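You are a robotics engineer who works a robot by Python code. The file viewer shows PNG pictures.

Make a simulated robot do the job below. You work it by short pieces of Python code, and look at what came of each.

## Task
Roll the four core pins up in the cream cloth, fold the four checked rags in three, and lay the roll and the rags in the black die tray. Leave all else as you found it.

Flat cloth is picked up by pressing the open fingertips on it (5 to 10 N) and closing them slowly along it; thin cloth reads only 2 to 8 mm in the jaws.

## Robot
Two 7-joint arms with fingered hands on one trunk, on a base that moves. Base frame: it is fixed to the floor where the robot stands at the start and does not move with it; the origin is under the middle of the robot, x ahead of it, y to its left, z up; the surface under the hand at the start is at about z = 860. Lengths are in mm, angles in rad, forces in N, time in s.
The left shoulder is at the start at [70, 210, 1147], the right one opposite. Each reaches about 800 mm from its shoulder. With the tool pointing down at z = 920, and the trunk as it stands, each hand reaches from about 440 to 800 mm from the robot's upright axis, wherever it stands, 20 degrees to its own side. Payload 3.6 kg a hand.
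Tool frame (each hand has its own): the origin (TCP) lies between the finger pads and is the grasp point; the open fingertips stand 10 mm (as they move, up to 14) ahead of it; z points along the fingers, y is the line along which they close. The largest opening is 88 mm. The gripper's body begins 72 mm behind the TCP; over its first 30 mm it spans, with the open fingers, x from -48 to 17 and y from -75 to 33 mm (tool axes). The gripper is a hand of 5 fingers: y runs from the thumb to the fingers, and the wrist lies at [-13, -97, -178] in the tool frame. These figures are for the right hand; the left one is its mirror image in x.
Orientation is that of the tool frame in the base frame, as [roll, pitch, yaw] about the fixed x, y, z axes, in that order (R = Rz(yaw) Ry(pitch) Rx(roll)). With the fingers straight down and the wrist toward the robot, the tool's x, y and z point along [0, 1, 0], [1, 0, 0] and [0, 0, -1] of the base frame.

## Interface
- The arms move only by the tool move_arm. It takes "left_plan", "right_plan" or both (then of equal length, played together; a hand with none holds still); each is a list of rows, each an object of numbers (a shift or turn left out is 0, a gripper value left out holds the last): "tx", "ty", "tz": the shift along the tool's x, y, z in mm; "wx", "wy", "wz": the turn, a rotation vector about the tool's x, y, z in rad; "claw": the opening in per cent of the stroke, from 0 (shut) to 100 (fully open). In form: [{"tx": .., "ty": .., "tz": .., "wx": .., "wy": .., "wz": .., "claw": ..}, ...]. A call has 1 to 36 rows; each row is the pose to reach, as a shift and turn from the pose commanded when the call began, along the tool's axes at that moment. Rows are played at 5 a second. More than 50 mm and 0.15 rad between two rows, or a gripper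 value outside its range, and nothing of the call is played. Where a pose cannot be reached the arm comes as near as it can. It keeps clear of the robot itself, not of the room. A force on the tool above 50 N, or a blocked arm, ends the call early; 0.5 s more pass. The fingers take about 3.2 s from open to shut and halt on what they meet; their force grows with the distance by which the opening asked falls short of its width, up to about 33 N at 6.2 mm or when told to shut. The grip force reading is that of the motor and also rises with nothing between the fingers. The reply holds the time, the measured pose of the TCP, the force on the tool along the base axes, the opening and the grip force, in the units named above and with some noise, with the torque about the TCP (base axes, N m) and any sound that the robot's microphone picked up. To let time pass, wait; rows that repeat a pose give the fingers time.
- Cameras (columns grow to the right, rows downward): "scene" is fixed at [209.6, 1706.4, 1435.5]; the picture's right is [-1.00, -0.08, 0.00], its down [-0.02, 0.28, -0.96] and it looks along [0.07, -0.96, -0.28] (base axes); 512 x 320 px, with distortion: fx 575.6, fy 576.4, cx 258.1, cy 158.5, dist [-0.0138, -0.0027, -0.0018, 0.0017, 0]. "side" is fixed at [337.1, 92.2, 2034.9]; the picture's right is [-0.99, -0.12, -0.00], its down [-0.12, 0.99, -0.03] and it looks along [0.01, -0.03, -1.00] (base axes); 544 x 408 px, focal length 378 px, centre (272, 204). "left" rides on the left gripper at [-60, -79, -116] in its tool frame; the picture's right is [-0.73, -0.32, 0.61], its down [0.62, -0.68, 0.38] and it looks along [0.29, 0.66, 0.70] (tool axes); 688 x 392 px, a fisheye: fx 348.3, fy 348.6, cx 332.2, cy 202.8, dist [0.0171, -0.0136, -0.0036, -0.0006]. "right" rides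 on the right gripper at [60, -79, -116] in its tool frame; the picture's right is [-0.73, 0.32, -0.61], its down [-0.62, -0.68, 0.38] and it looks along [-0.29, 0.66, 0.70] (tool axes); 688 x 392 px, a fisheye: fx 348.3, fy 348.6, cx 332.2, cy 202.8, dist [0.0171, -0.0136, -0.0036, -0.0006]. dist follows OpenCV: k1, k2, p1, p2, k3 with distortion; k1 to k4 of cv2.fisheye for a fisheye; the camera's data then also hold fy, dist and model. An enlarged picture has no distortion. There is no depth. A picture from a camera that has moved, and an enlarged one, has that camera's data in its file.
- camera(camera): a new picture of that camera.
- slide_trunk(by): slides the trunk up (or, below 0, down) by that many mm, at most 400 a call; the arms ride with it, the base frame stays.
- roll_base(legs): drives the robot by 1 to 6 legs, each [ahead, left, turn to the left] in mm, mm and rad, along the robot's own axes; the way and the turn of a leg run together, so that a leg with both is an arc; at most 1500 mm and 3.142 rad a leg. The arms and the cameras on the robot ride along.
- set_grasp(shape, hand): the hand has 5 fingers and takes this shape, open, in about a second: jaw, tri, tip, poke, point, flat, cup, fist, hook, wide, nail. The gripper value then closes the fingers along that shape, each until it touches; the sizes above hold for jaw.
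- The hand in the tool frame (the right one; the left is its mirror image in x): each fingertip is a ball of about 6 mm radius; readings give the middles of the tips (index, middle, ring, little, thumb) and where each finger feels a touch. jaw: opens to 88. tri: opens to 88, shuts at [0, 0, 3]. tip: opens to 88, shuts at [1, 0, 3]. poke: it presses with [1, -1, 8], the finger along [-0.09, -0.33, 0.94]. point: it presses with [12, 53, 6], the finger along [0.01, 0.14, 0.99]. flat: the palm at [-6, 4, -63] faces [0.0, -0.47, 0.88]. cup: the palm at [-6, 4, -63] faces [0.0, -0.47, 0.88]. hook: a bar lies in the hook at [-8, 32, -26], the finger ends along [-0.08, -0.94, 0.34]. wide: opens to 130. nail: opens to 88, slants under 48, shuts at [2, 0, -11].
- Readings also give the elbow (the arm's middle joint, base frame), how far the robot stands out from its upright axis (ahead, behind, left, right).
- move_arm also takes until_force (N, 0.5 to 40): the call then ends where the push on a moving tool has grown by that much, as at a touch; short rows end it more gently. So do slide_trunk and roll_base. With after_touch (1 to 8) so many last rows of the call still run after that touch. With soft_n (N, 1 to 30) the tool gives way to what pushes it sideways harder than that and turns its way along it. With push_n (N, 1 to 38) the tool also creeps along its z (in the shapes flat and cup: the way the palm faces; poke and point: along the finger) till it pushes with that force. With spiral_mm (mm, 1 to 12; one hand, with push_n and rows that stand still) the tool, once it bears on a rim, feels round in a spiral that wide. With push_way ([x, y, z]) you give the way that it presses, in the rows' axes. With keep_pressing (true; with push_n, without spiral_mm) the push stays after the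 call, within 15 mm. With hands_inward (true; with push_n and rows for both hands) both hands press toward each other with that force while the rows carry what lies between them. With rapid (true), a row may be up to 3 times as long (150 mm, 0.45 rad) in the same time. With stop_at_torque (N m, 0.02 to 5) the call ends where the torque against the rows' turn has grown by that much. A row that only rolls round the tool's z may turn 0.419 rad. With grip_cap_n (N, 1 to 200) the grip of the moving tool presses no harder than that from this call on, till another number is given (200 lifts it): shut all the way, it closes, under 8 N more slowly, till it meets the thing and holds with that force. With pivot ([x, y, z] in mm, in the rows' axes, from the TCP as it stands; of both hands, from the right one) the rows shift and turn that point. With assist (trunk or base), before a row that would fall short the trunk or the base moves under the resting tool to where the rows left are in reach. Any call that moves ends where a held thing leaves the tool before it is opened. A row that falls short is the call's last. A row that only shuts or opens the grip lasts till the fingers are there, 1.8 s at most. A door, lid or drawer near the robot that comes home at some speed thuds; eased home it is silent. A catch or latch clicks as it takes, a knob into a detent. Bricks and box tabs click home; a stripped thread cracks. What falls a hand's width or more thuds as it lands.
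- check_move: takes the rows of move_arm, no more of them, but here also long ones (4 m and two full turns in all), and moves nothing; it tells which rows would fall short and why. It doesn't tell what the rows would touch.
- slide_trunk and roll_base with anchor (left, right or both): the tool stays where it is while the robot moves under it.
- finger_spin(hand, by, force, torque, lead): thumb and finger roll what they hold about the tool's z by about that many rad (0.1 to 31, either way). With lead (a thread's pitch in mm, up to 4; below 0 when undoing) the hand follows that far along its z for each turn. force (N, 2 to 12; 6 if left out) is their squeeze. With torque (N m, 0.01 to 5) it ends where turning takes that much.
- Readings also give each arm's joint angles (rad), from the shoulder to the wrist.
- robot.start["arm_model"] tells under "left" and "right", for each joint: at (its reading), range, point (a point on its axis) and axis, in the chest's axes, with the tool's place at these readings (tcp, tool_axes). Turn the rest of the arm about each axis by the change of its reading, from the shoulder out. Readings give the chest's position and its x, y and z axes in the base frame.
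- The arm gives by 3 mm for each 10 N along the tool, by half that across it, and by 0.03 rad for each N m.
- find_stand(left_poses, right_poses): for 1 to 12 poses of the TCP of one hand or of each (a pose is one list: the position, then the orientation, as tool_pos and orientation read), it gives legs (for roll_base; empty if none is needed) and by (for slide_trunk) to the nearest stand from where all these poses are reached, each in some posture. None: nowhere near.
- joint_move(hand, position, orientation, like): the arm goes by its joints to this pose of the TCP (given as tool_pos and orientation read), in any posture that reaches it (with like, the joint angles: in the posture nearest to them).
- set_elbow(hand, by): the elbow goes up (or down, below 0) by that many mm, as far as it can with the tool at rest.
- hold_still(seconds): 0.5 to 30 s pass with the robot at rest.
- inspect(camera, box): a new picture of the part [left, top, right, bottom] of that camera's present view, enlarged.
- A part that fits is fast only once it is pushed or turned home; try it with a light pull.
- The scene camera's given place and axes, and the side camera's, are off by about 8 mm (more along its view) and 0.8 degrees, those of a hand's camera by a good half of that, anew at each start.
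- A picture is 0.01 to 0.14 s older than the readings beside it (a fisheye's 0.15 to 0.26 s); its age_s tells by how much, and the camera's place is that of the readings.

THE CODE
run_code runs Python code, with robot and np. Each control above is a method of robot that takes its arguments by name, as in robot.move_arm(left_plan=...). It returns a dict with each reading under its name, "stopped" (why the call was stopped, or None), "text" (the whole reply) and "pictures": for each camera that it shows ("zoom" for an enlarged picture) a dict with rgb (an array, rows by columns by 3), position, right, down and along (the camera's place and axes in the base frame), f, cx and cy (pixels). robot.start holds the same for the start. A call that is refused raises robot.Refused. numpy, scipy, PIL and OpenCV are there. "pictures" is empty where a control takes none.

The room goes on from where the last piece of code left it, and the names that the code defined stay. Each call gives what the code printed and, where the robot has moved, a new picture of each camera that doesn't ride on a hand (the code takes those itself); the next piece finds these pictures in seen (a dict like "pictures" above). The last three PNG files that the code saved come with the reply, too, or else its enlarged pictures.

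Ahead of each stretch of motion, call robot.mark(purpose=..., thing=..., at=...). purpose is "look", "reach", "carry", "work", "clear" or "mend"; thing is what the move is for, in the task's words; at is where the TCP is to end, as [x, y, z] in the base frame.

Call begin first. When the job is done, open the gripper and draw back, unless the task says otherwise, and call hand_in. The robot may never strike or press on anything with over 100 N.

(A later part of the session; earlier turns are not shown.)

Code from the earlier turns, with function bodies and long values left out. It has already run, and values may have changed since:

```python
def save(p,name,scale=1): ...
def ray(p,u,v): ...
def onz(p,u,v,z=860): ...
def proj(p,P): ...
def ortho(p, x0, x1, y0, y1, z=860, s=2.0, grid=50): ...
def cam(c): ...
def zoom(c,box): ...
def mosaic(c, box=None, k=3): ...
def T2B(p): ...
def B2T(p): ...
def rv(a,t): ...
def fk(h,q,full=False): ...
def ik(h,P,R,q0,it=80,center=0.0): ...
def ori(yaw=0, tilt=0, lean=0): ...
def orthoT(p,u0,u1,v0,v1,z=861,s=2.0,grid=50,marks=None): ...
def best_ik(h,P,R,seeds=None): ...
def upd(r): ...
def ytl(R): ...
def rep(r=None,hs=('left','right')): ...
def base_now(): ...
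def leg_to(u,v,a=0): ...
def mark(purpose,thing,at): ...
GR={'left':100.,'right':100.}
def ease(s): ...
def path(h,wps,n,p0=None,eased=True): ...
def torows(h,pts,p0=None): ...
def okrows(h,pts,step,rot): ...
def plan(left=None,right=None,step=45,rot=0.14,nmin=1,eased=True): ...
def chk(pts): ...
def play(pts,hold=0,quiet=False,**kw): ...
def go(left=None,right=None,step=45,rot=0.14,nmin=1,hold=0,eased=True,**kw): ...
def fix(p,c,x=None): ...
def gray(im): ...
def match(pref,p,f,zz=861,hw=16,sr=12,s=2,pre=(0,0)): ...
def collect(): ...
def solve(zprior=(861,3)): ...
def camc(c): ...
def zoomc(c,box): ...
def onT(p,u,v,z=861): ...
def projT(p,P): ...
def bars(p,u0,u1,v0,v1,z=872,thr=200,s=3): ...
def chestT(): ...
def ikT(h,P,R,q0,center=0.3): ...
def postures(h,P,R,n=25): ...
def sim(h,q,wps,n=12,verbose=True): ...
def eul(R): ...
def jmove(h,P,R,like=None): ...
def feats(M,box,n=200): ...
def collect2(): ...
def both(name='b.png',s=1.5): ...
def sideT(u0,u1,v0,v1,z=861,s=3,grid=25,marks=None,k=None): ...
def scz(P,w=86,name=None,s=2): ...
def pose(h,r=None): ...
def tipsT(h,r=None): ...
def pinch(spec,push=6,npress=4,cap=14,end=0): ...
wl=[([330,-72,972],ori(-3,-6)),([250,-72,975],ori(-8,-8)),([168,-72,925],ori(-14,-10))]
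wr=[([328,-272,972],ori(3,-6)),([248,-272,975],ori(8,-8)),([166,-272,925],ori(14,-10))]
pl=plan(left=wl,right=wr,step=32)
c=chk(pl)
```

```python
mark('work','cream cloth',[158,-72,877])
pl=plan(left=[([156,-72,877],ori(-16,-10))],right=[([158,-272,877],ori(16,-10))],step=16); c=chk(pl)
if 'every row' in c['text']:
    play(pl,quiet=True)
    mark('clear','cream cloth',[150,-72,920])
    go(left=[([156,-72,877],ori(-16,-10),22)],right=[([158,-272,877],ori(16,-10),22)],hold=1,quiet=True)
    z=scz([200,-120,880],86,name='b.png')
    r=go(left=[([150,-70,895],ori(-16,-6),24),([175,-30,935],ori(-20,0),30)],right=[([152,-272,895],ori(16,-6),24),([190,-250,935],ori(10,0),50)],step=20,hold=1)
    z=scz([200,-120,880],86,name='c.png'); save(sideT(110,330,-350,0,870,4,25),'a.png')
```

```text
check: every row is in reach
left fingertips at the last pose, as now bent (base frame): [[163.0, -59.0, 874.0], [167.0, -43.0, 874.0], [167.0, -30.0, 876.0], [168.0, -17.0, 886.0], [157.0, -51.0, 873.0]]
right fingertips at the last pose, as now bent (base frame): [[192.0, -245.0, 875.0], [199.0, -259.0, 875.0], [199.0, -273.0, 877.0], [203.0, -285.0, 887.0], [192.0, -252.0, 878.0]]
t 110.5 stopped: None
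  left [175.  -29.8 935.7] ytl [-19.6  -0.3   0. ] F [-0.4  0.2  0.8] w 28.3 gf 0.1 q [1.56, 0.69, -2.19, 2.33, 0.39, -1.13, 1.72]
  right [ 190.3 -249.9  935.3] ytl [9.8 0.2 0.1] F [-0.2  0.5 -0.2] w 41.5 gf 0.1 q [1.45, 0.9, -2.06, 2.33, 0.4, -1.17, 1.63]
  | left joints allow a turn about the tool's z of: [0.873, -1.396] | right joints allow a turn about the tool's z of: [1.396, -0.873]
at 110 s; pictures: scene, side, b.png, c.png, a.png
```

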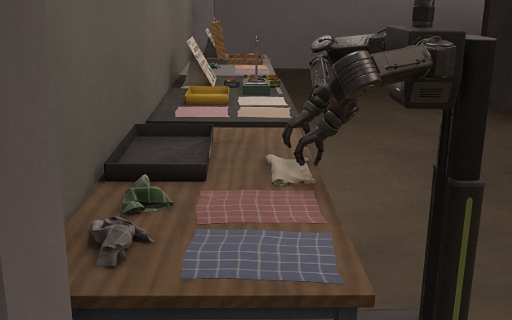

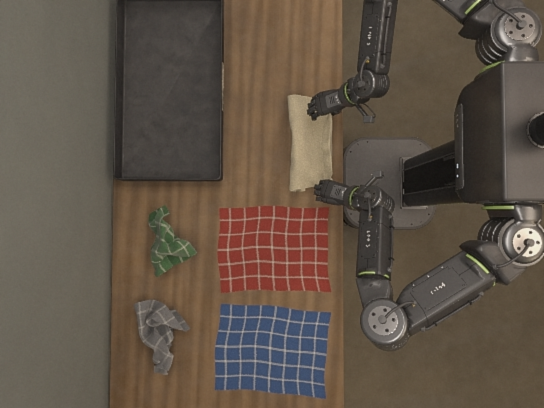

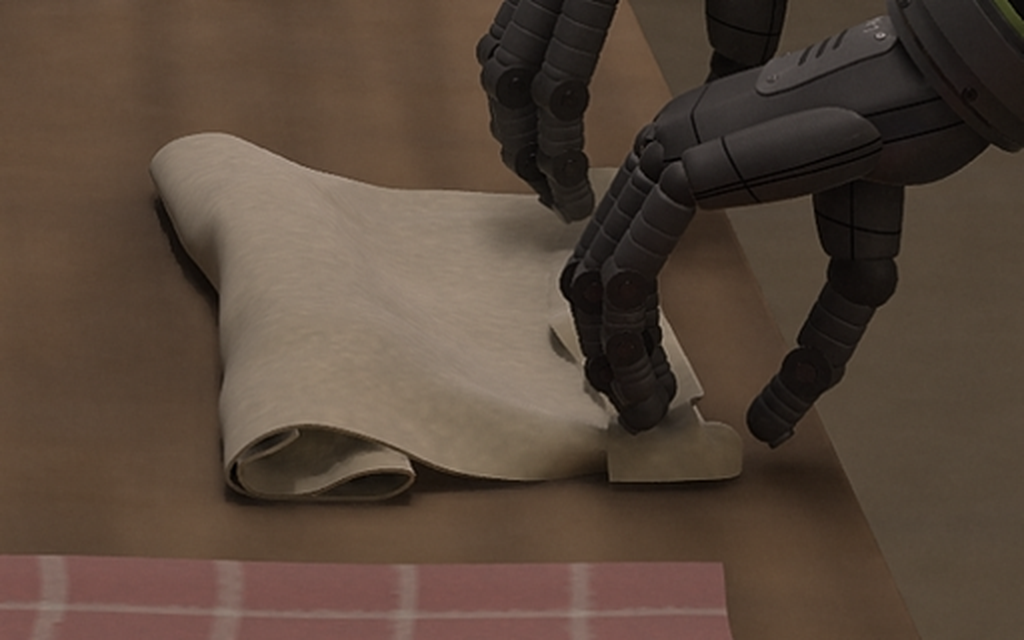

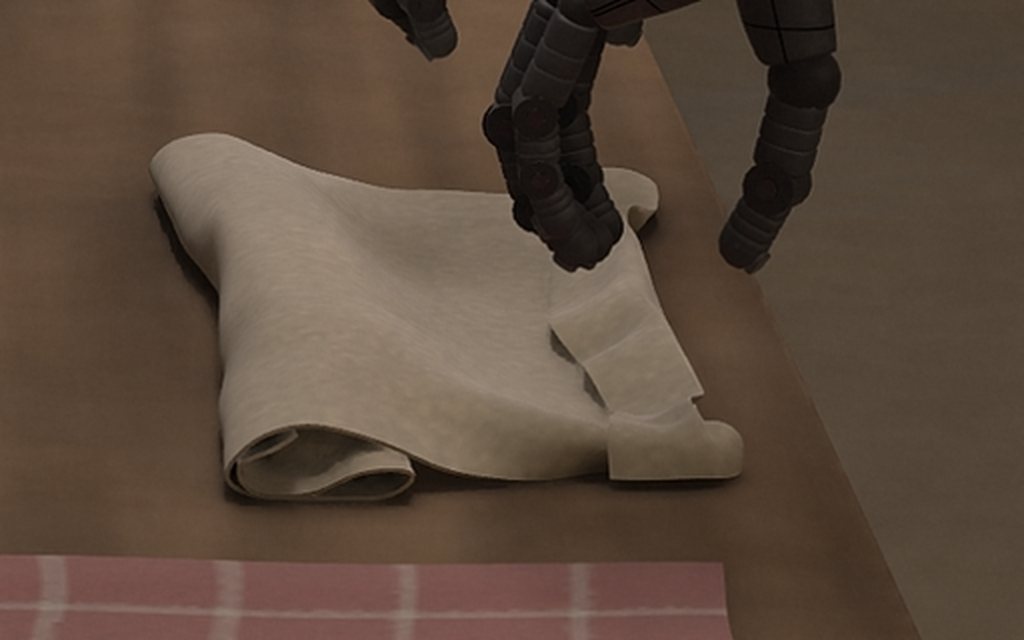

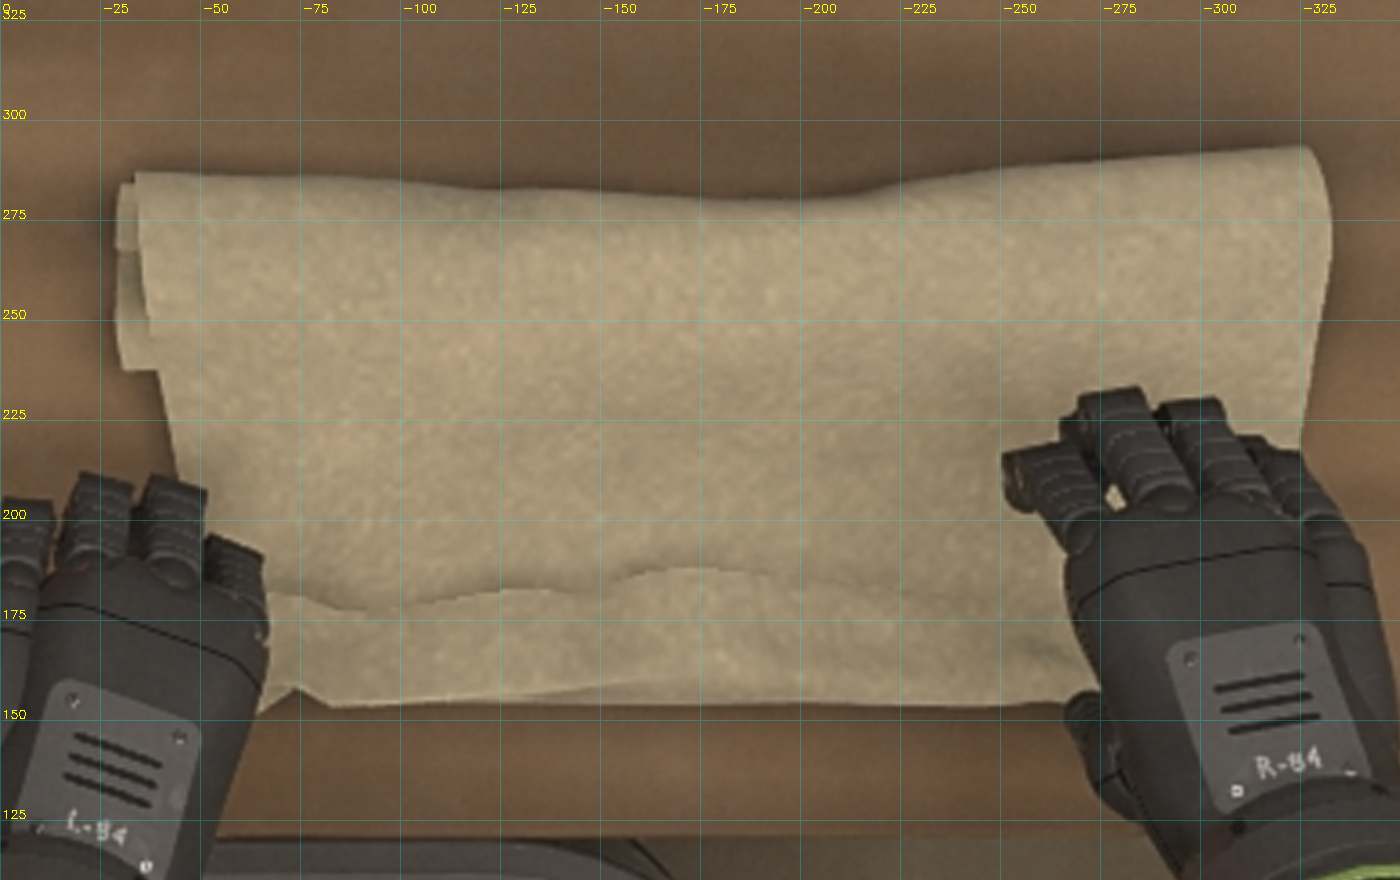

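```python
mark('reach','roll',[263,-168,875])
go(left=[([230,90,960],ori(-15),34)],right=[([245,-185,930],ori(2),64),([263,-168,900],ori(0,-1),66)],step=28,quiet=True)
r=go(right=[([263,-168,875],ori(0,-1))],step=8,until_force=4)
print(tipsT('right'))
a,b=both(); z=scz([250,-120,880],86,name='c.png')
```

```text
t 114.5 stopped: None
  right [ 263.8 -168.1  874.4] ytl [-0.2 -1.2  0.2] F [0.2 0.4 0.5] w 58.8 gf 0.1 q [1.28, 0.49, -1.96, 1.87, 0.42, -1.23, 1.8]
  | right joints allow a turn about the tool's z of: [1.92, -1.222]
[[ 298.4 -162.9  870.7]
 [ 298.8 -176.8  871.6]
 [ 298.7 -192.1  873.7]
 [ 297.6 -203.7  884.8]
 [ 229.  -168.1  871.3]]
at 115 s; pictures: scene, side, b.png, c.png
```

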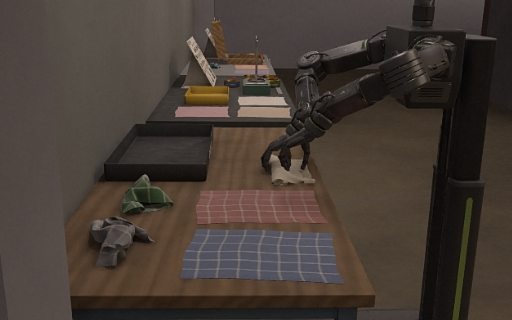

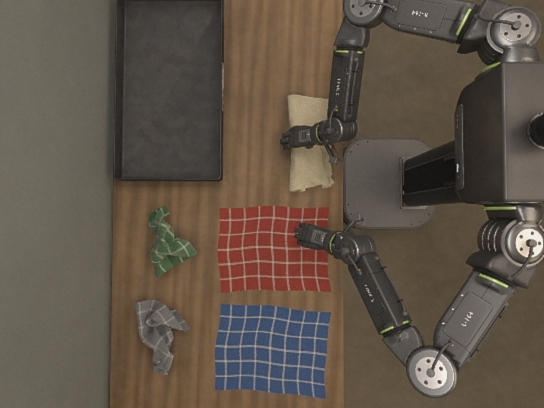

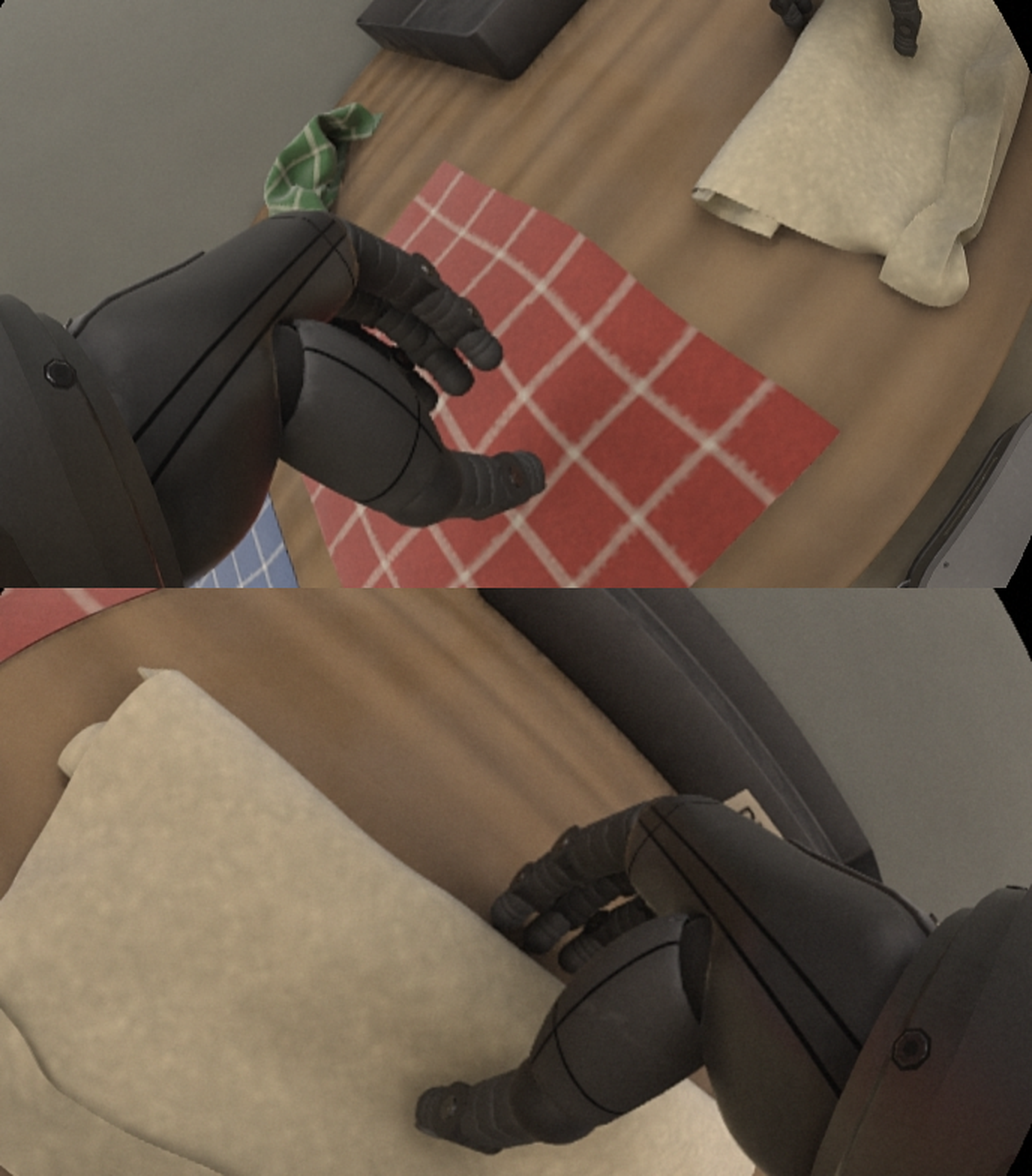

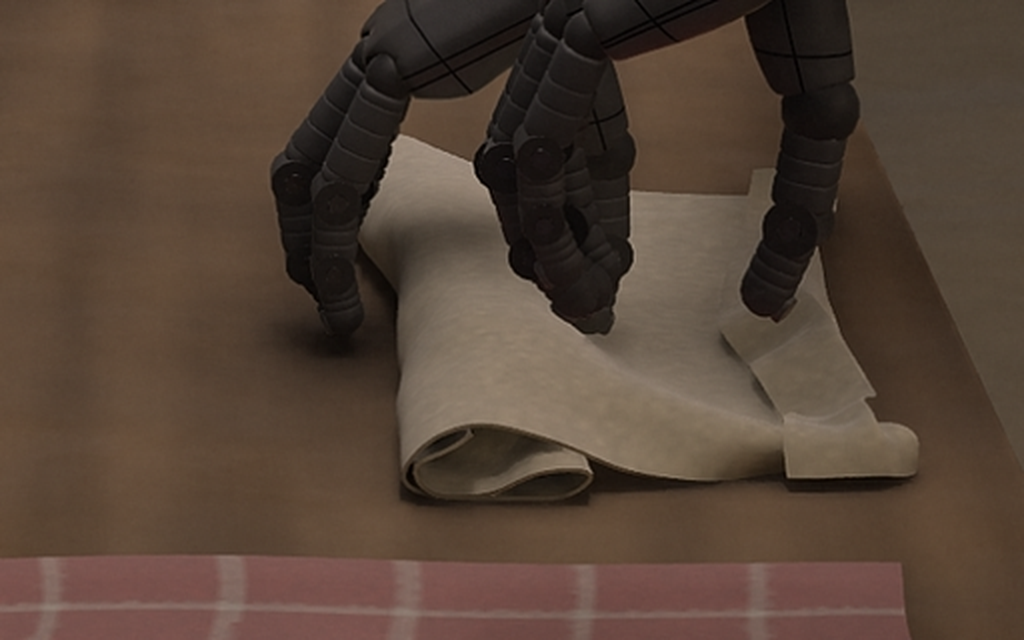

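```python
mark('work','roll',[262,-168,873])
r=play({'right':[(np.array([262.5,-168,873.]),ori(0,-1),66),(np.array([262.5,-168,873.]),ori(0,-1),0)]},hold=3,grip_cap_n=20)
print(tipsT('right'))
a,b=both(); z=scz([250,-120,880],86,name='c.png')
```

```text
t 117.7 stopped: None
  right [ 262.4 -168.1  872.4] ytl [-0.1 -1.2 -0.4] F [ 0.9  0.1 -0.2] w 12.3 gf 20.2 q [1.28, 0.48, -1.97, 1.87, 0.42, -1.23, 1.8]
  | left_mean force: [-0.66, -0.53, 0.37] | right_mean force: [0.98, 0.07, -0.19] | right joints allow a turn about the tool's z of: [1.92, -1.222]
[[ 276.2 -165.7  869. ]
 [ 273.9 -178.2  869.2]
 [ 271.3 -190.6  871.8]
 [ 268.1 -204.6  883. ]
 [ 238.7 -165.   868.4]]
at 120 s; pictures: scene, side, b.png, c.png
```

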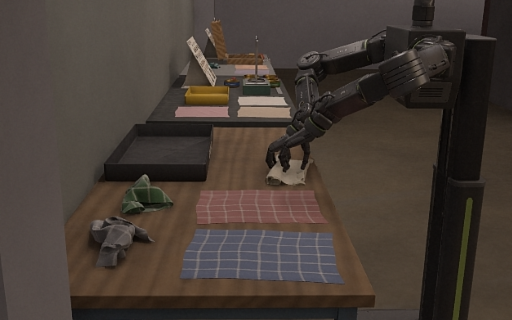

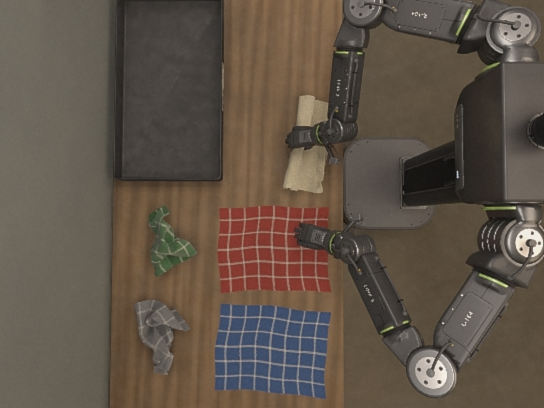

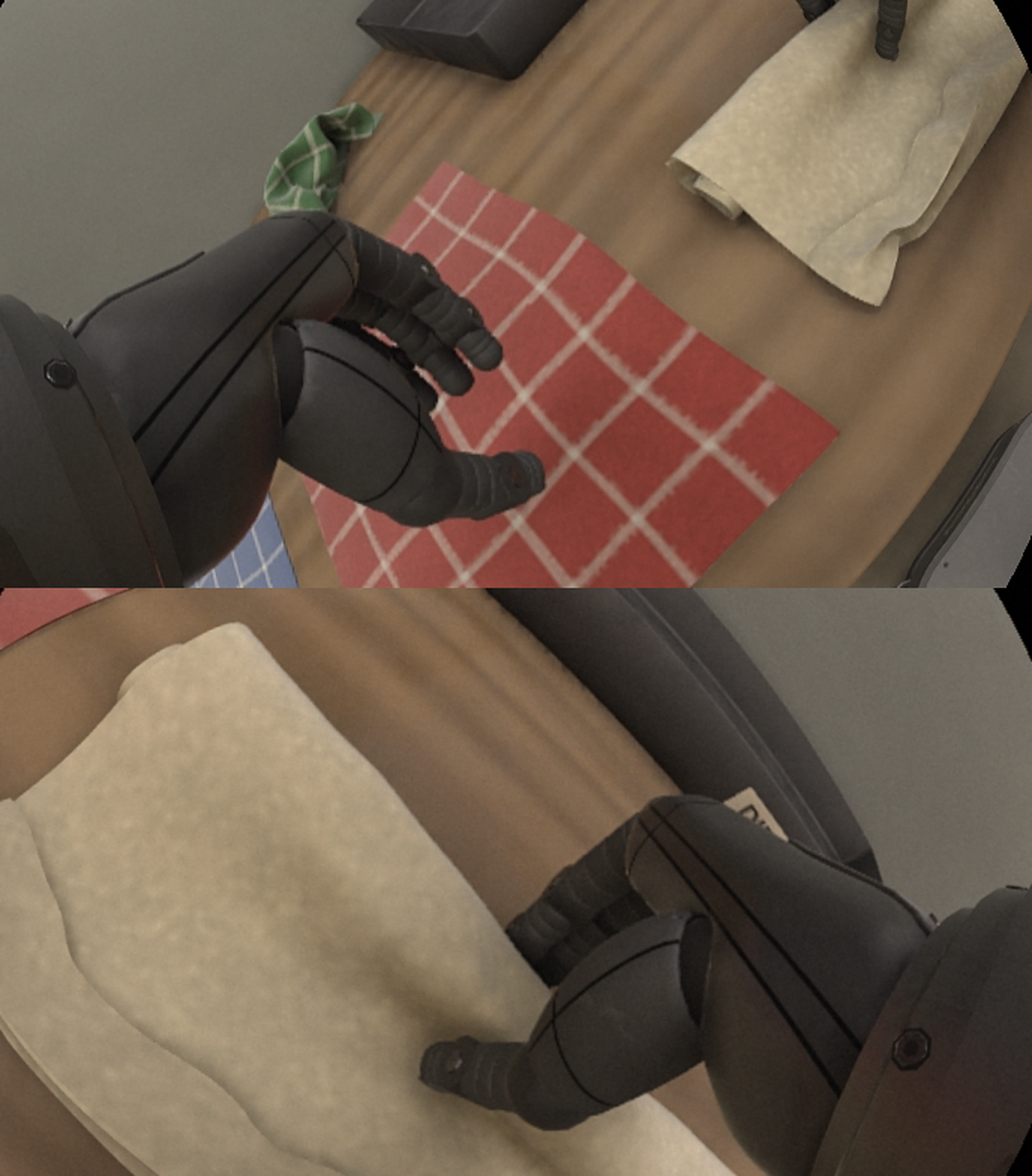

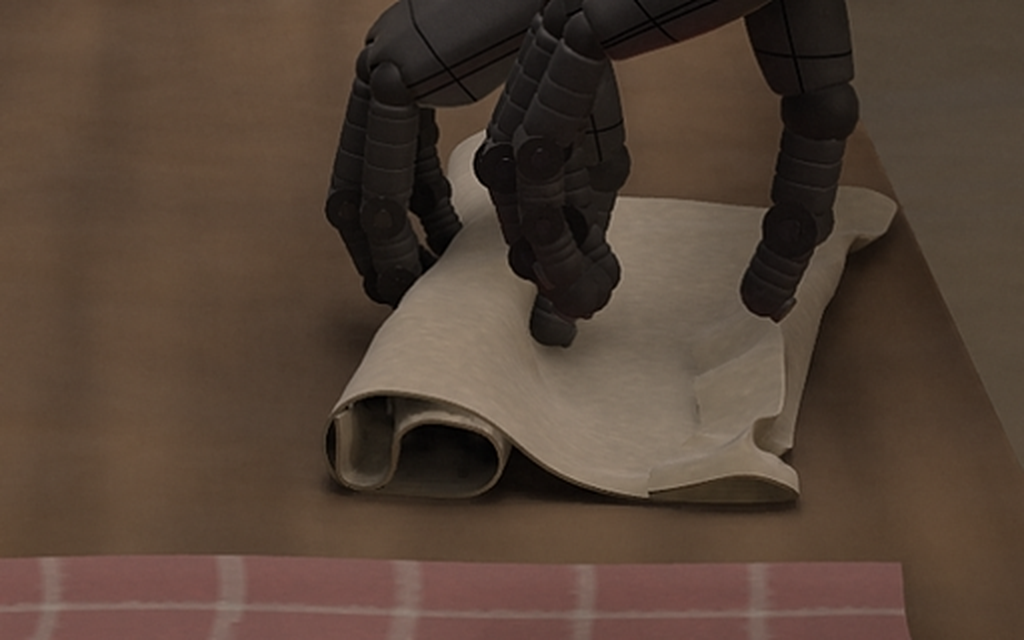

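```python
mark('work','roll',[270,-168,902])
r=go(right=[([268,-168,902],ori(6,-1))],step=8,hold=2)
print(tipsT('right'), r['right_ft_torque'])
a,b=both(); z=scz([250,-120,890],86,name='c.png'); save(sideT(110,350,-350,0,890,3,25),'a.png')
```

```text
t 123.0 stopped: None
  right [ 268.1 -168.2  903. ] ytl [ 5.9 -0.9  0.5] F [ 0.4 -0.7 -7.1] w 5.5 gf 19.7 q [1.37, 0.54, -1.97, 1.93, 0.49, -1.16, 1.7]
  | left_mean force: [-0.65, -0.45, 0.35] | right_mean force: [0.38, -0.44, -6.92] | right joints allow a turn about the tool's z of: [2.094, -1.047]
[[ 280.  -163.3  898.1]
 [ 279.3 -176.   898.7]
 [ 278.8 -190.5  903. ]
 [ 275.3 -203.6  913.1]
 [ 244.  -165.3  898.4]] [0.11, -0.03, 0.06]
at 125 s; pictures: scene, side, b.png, c.png, a.png
```

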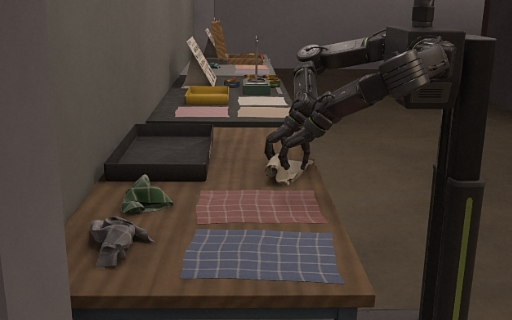

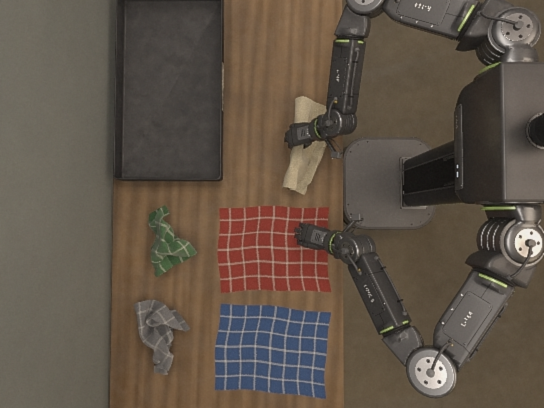

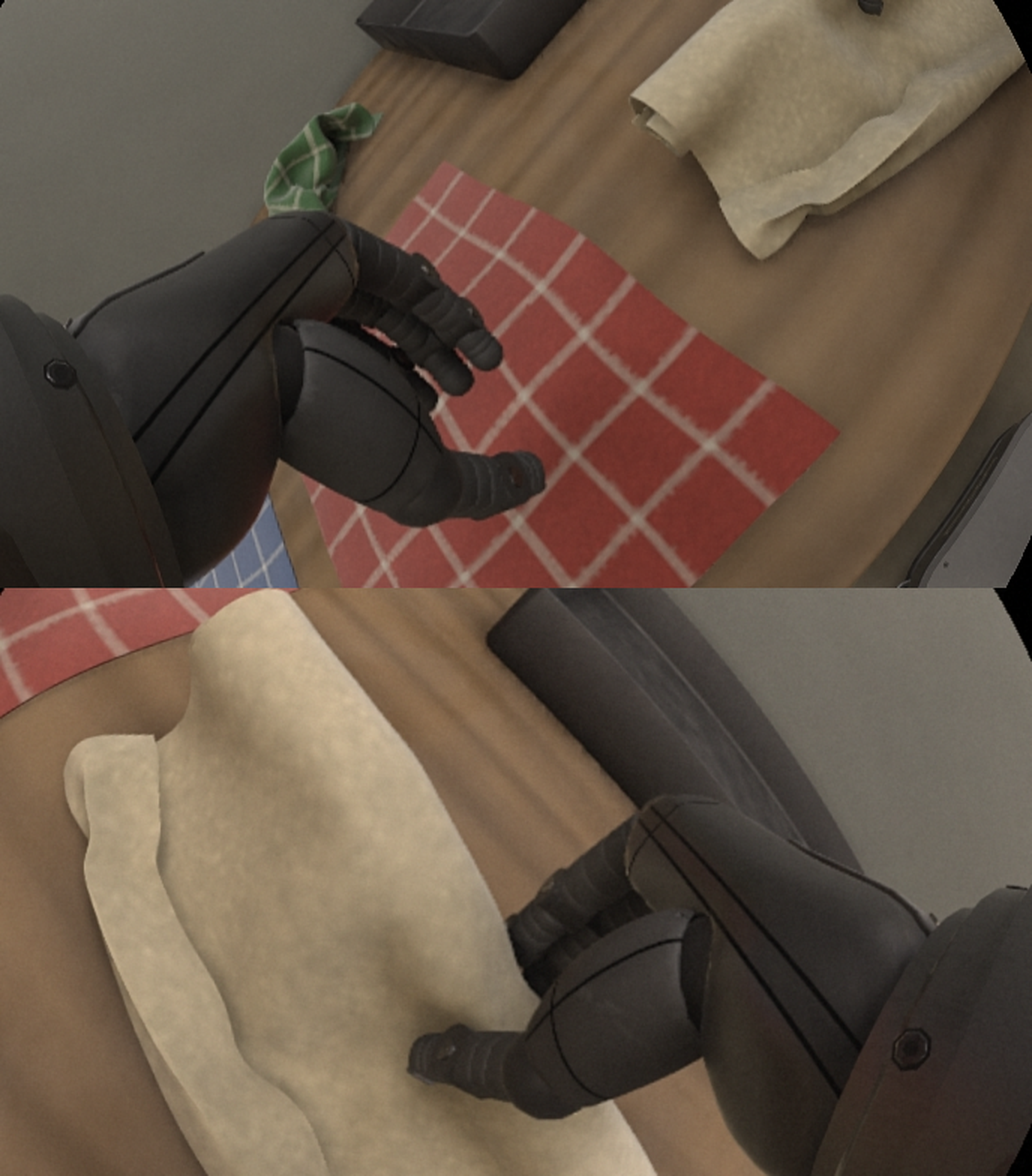

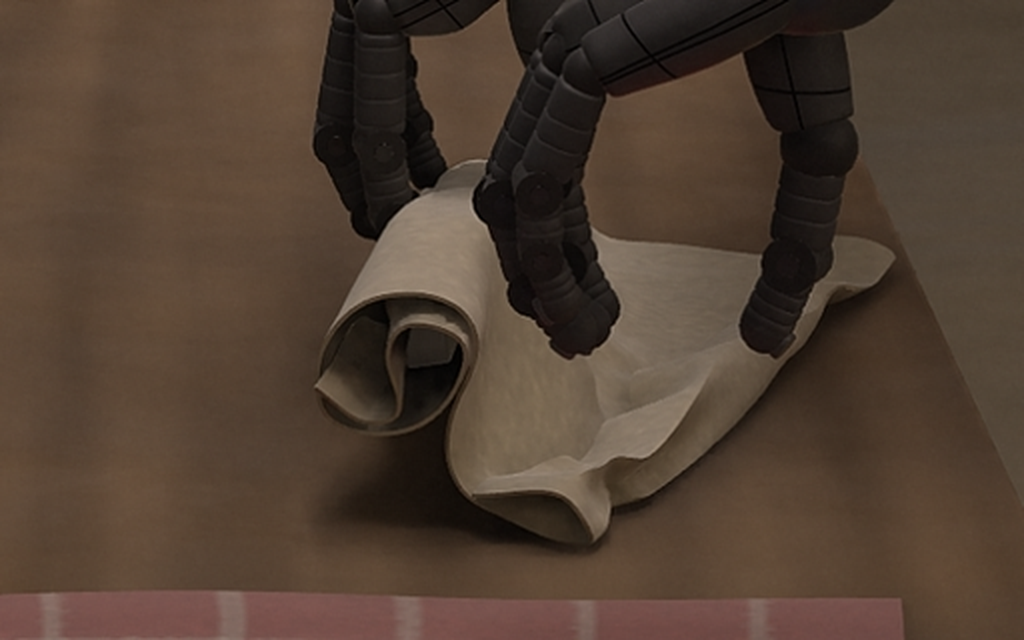

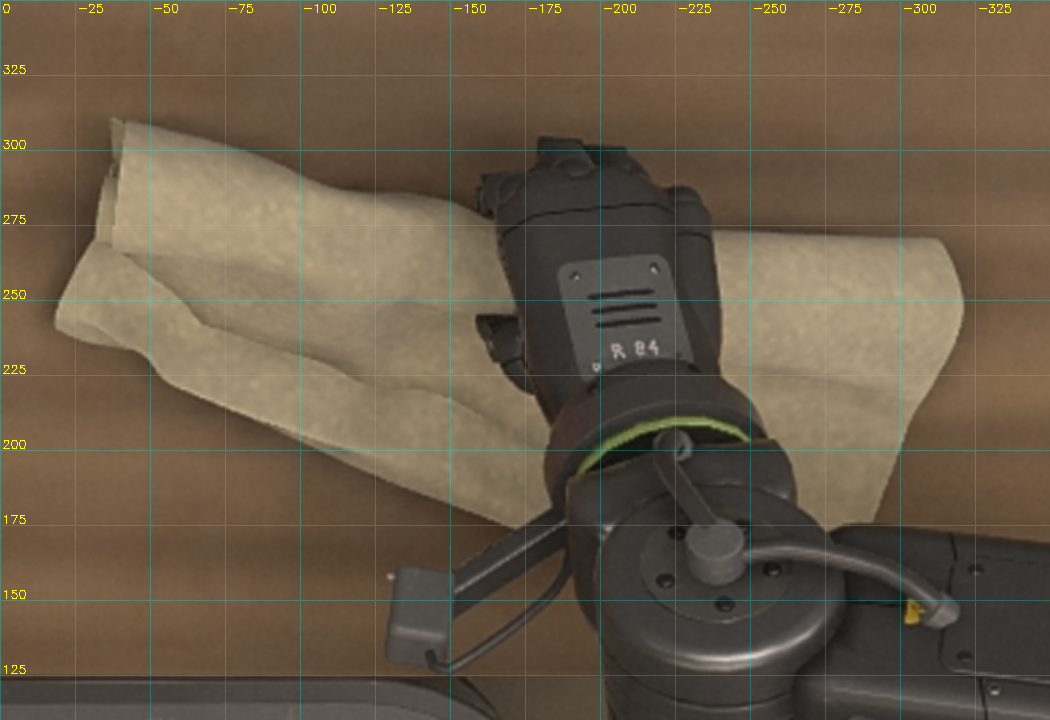

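```python
mark('work','roll',[385,-168,995])
r=go(right=[([305,-168,975],ori(12,-1)),([385,-168,998],ori(14,-1))],step=25)
print(tipsT('right'), r['right_ft_torque'])
a,b=both(); z=scz([370,-120,950],110,name='c.png'); save(sideT(240,480,-350,0,990,3,25),'a.png')
```

```text
t 127.1 stopped: None
  right [ 385.1 -167.6  997.6] ytl [13.9 -0.8 -0.2] F [ 0.5  0.1 -6.7] w 3.4 gf 19.9 q [1.59, 0.48, -1.89, 1.59, 0.94, -0.91, 1.18]
  | right_touch: [-, -, -, -, [5.9, -16.6, 1.6]] | right joints allow a turn about the tool's z of: [1.571, -1.745]
[[ 396.2 -161.1  992.7]
 [ 397.4 -177.   992.7]
 [ 397.3 -187.9  998.4]
 [ 395.2 -202.3 1007.4]
 [ 361.3 -164.6  993. ]] [0.0, 0.0, 0.0]
at 128 s; pictures: scene, side, b.png, c.png, a.png
```

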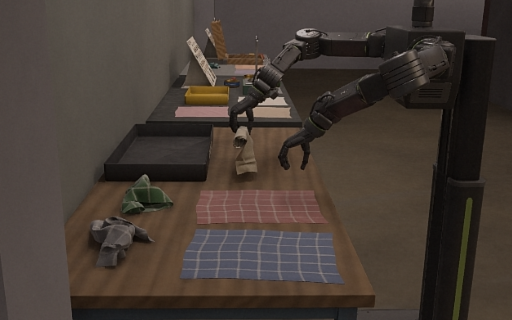

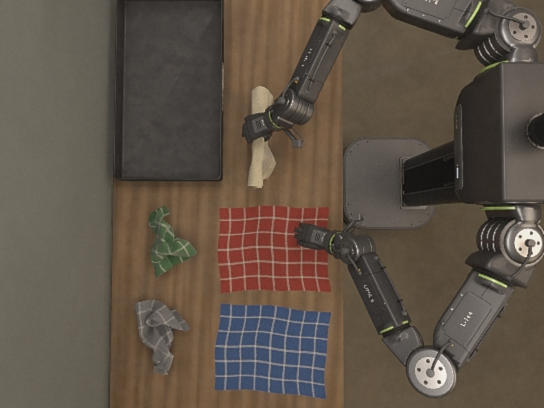

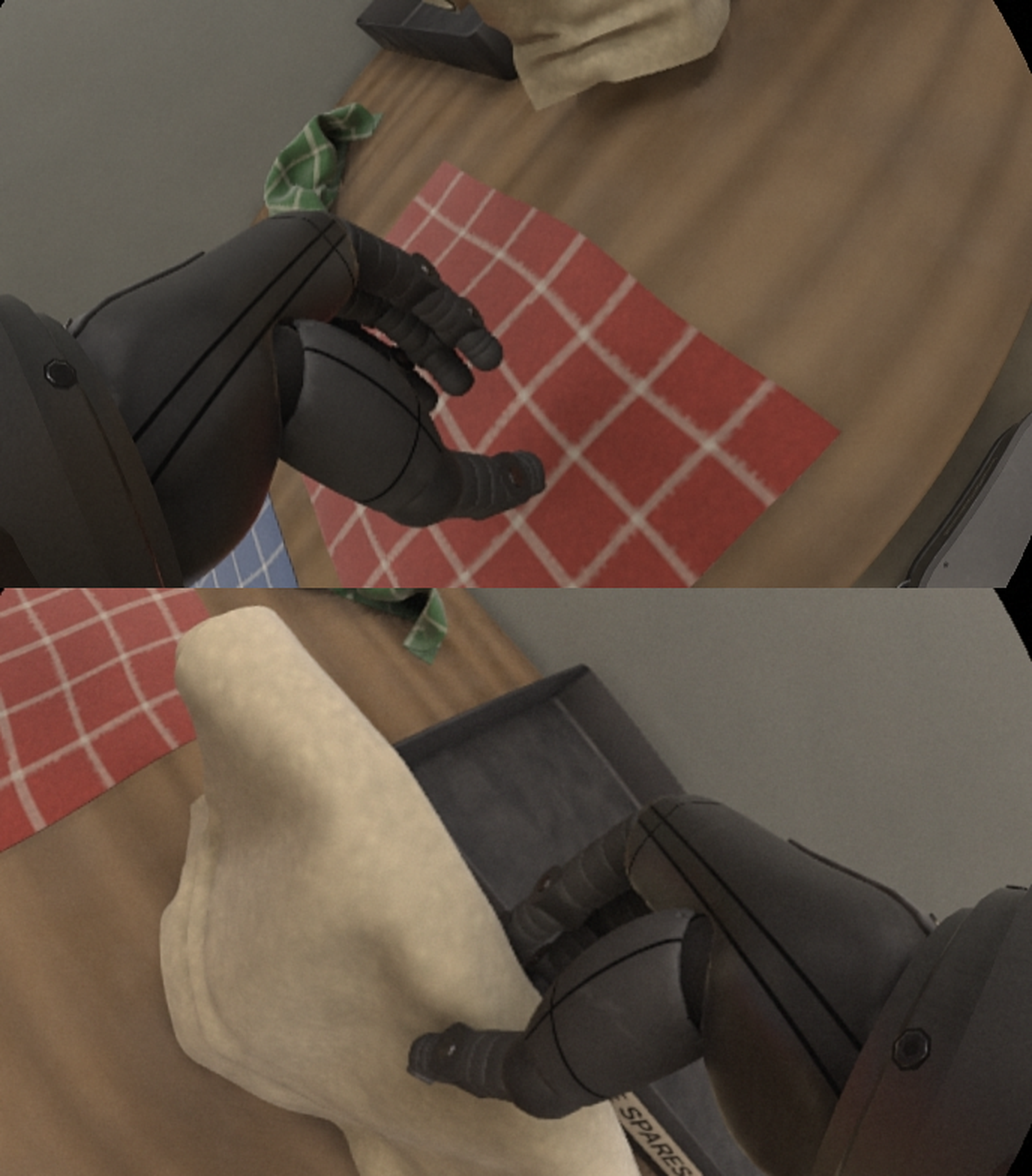

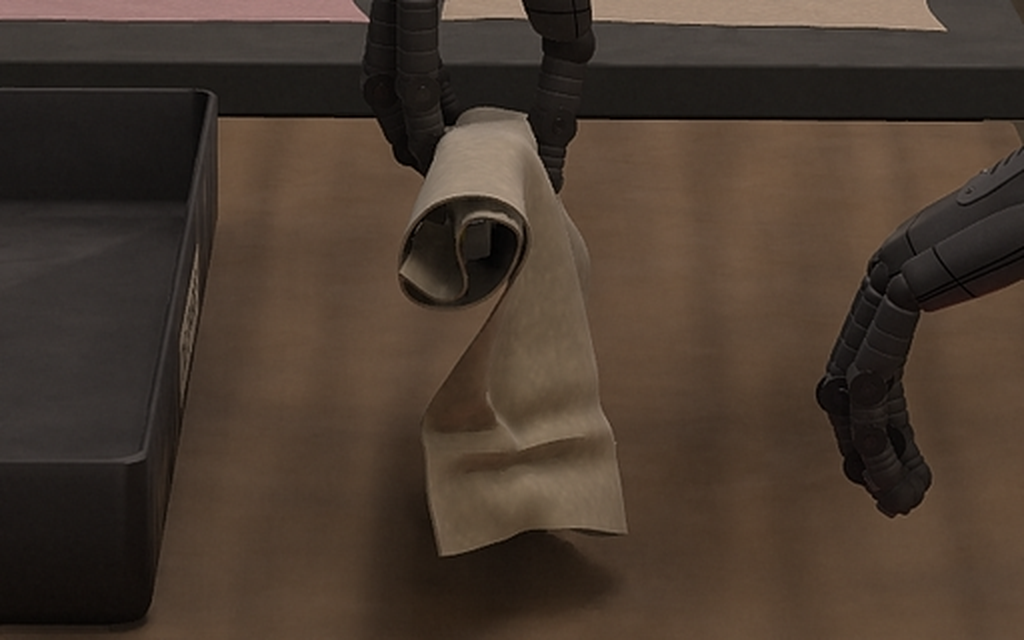

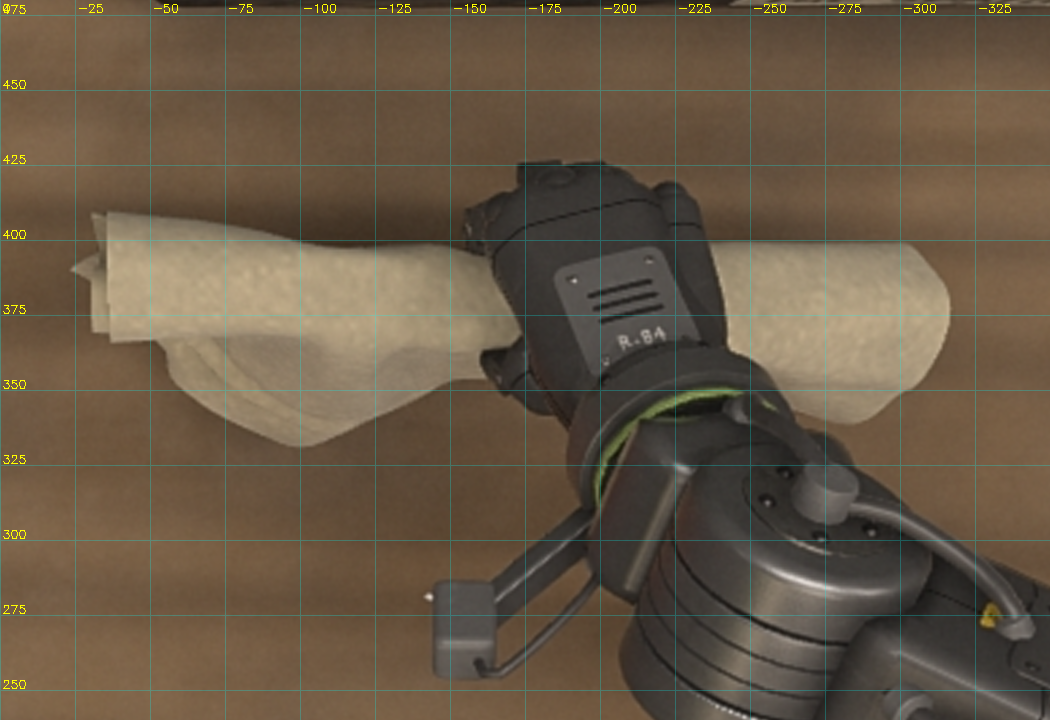

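```python
mark('work','roll',[250,-168,876])
r=go(right=[([340,-168,958],ori(14,-1)),([290,-168,912],ori(14,-1)),([250,-168,884],ori(14,-1))],step=22)
a,b=both(); z=scz([290,-120,890],86,name='c.png'); save(sideT(180,420,-350,0,875,3,25),'a.png')
```

```text
t 130.3 stopped: None
  right [ 250.2 -168.2  884.1] ytl [14.3 -1.1  0.1] F [ 2.4  0.9 -4.8] w 3.4 gf 19.8 q [1.32, 0.58, -1.98, 1.96, 0.4, -1.07, 1.61]
  | right_touch: [-, -, -, -, [5.7, -17.2, 2.5]] | right joints allow a turn about the tool's z of: [1.92, -1.047]
at 131 s; pictures: scene, side, b.png, c.png, a.png
```

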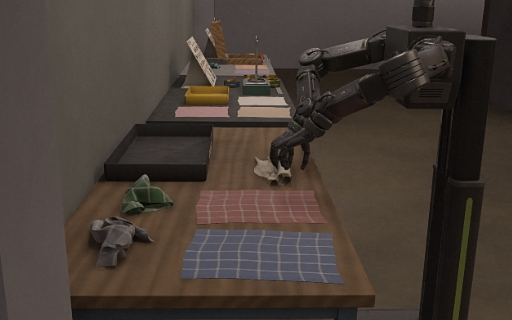

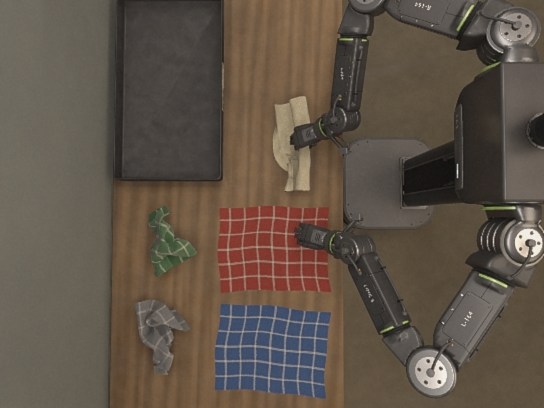

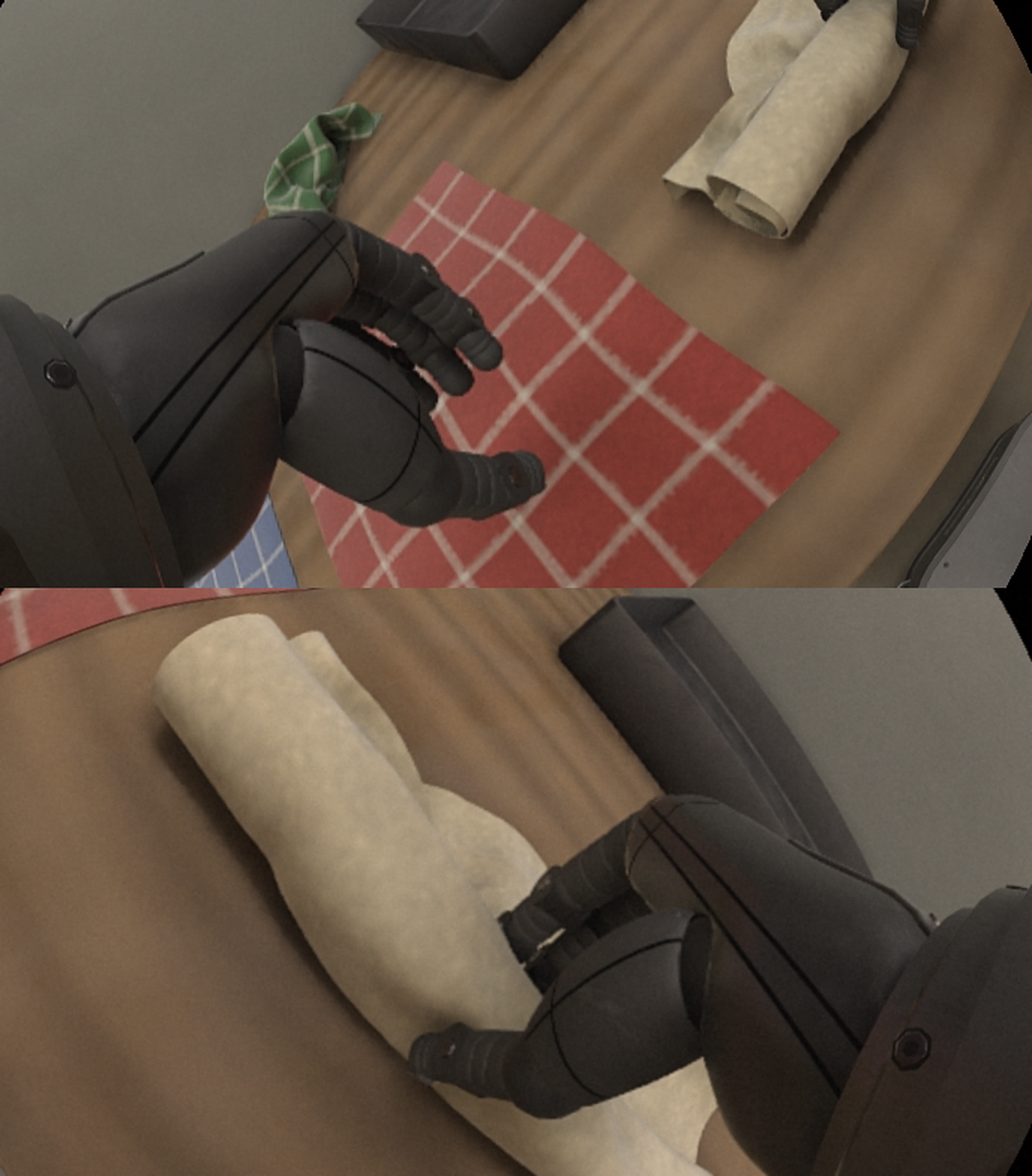

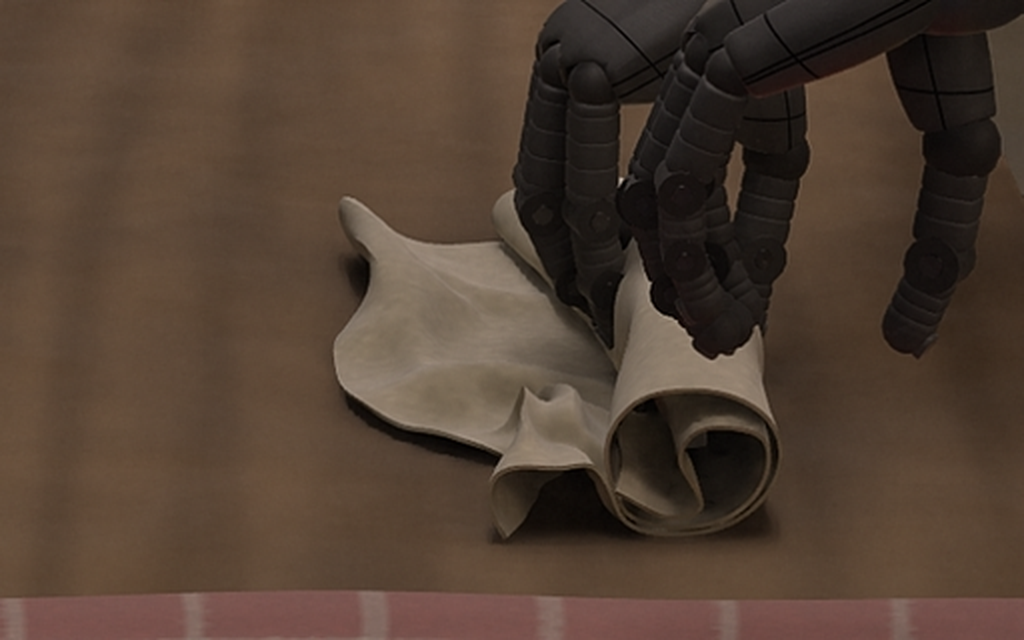

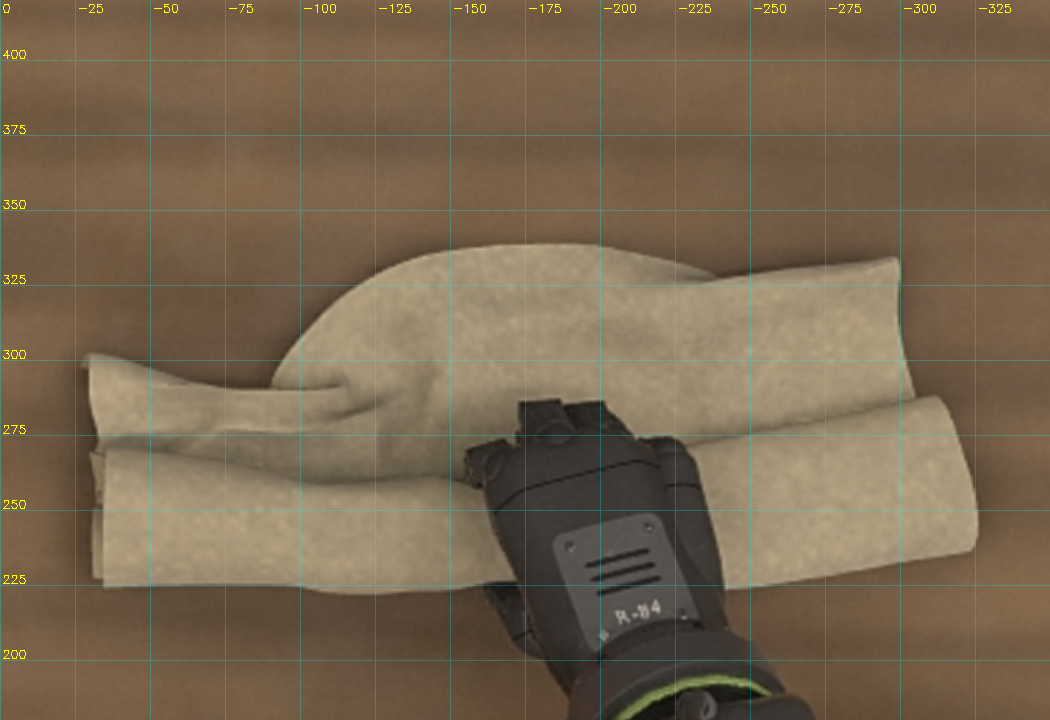

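```python
_p=pose('right'); print(_p[0])
mark('work','roll',[248,-168,876])
r=go(right=[([247,-168,874],ori(13,-1))],step=2,eased=False,until_force=4)
print(tipsT('right'), r['right_ft_torque'])
a,b=both(); z=scz([270,-120,885],86,name='c.png'); save(sideT(180,420,-350,0,875,3,25),'a.png')
```

```text
[ 250.2 -168.2  884.1]
t 132.3 stopped: stopped in row 4 (right hand): the force on the tool changed by as much as was asked; the commanded pose now lies on the row's line, as far along as the tool got
  right [ 249.3 -168.3  882.3] ytl [13.8 -1.1 -0.1] F [ 0.   0.3 -4.5] w 3.6 gf 19.9 q [1.31, 0.57, -1.98, 1.96, 0.39, -1.08, 1.61]
  | right_touch: [-, -, -, -, [6.4, -16.9, 1.7]] | right joints allow a turn about the tool's z of: [1.92, -1.047] | stopped in row 4 (right hand): the force on the tool changed by as much as was asked; the commanded pose now lies on the row's line, as far along as the tool got
[[ 260.4 -161.8  877.4]
 [ 261.6 -177.7  877.4]
 [ 261.4 -188.7  883.1]
 [ 259.3 -203.1  892.1]
 [ 225.5 -165.3  877.5]] [0.01, -0.1, 0.01]
at 132 s; pictures: scene, side, b.png, c.png, a.png
```

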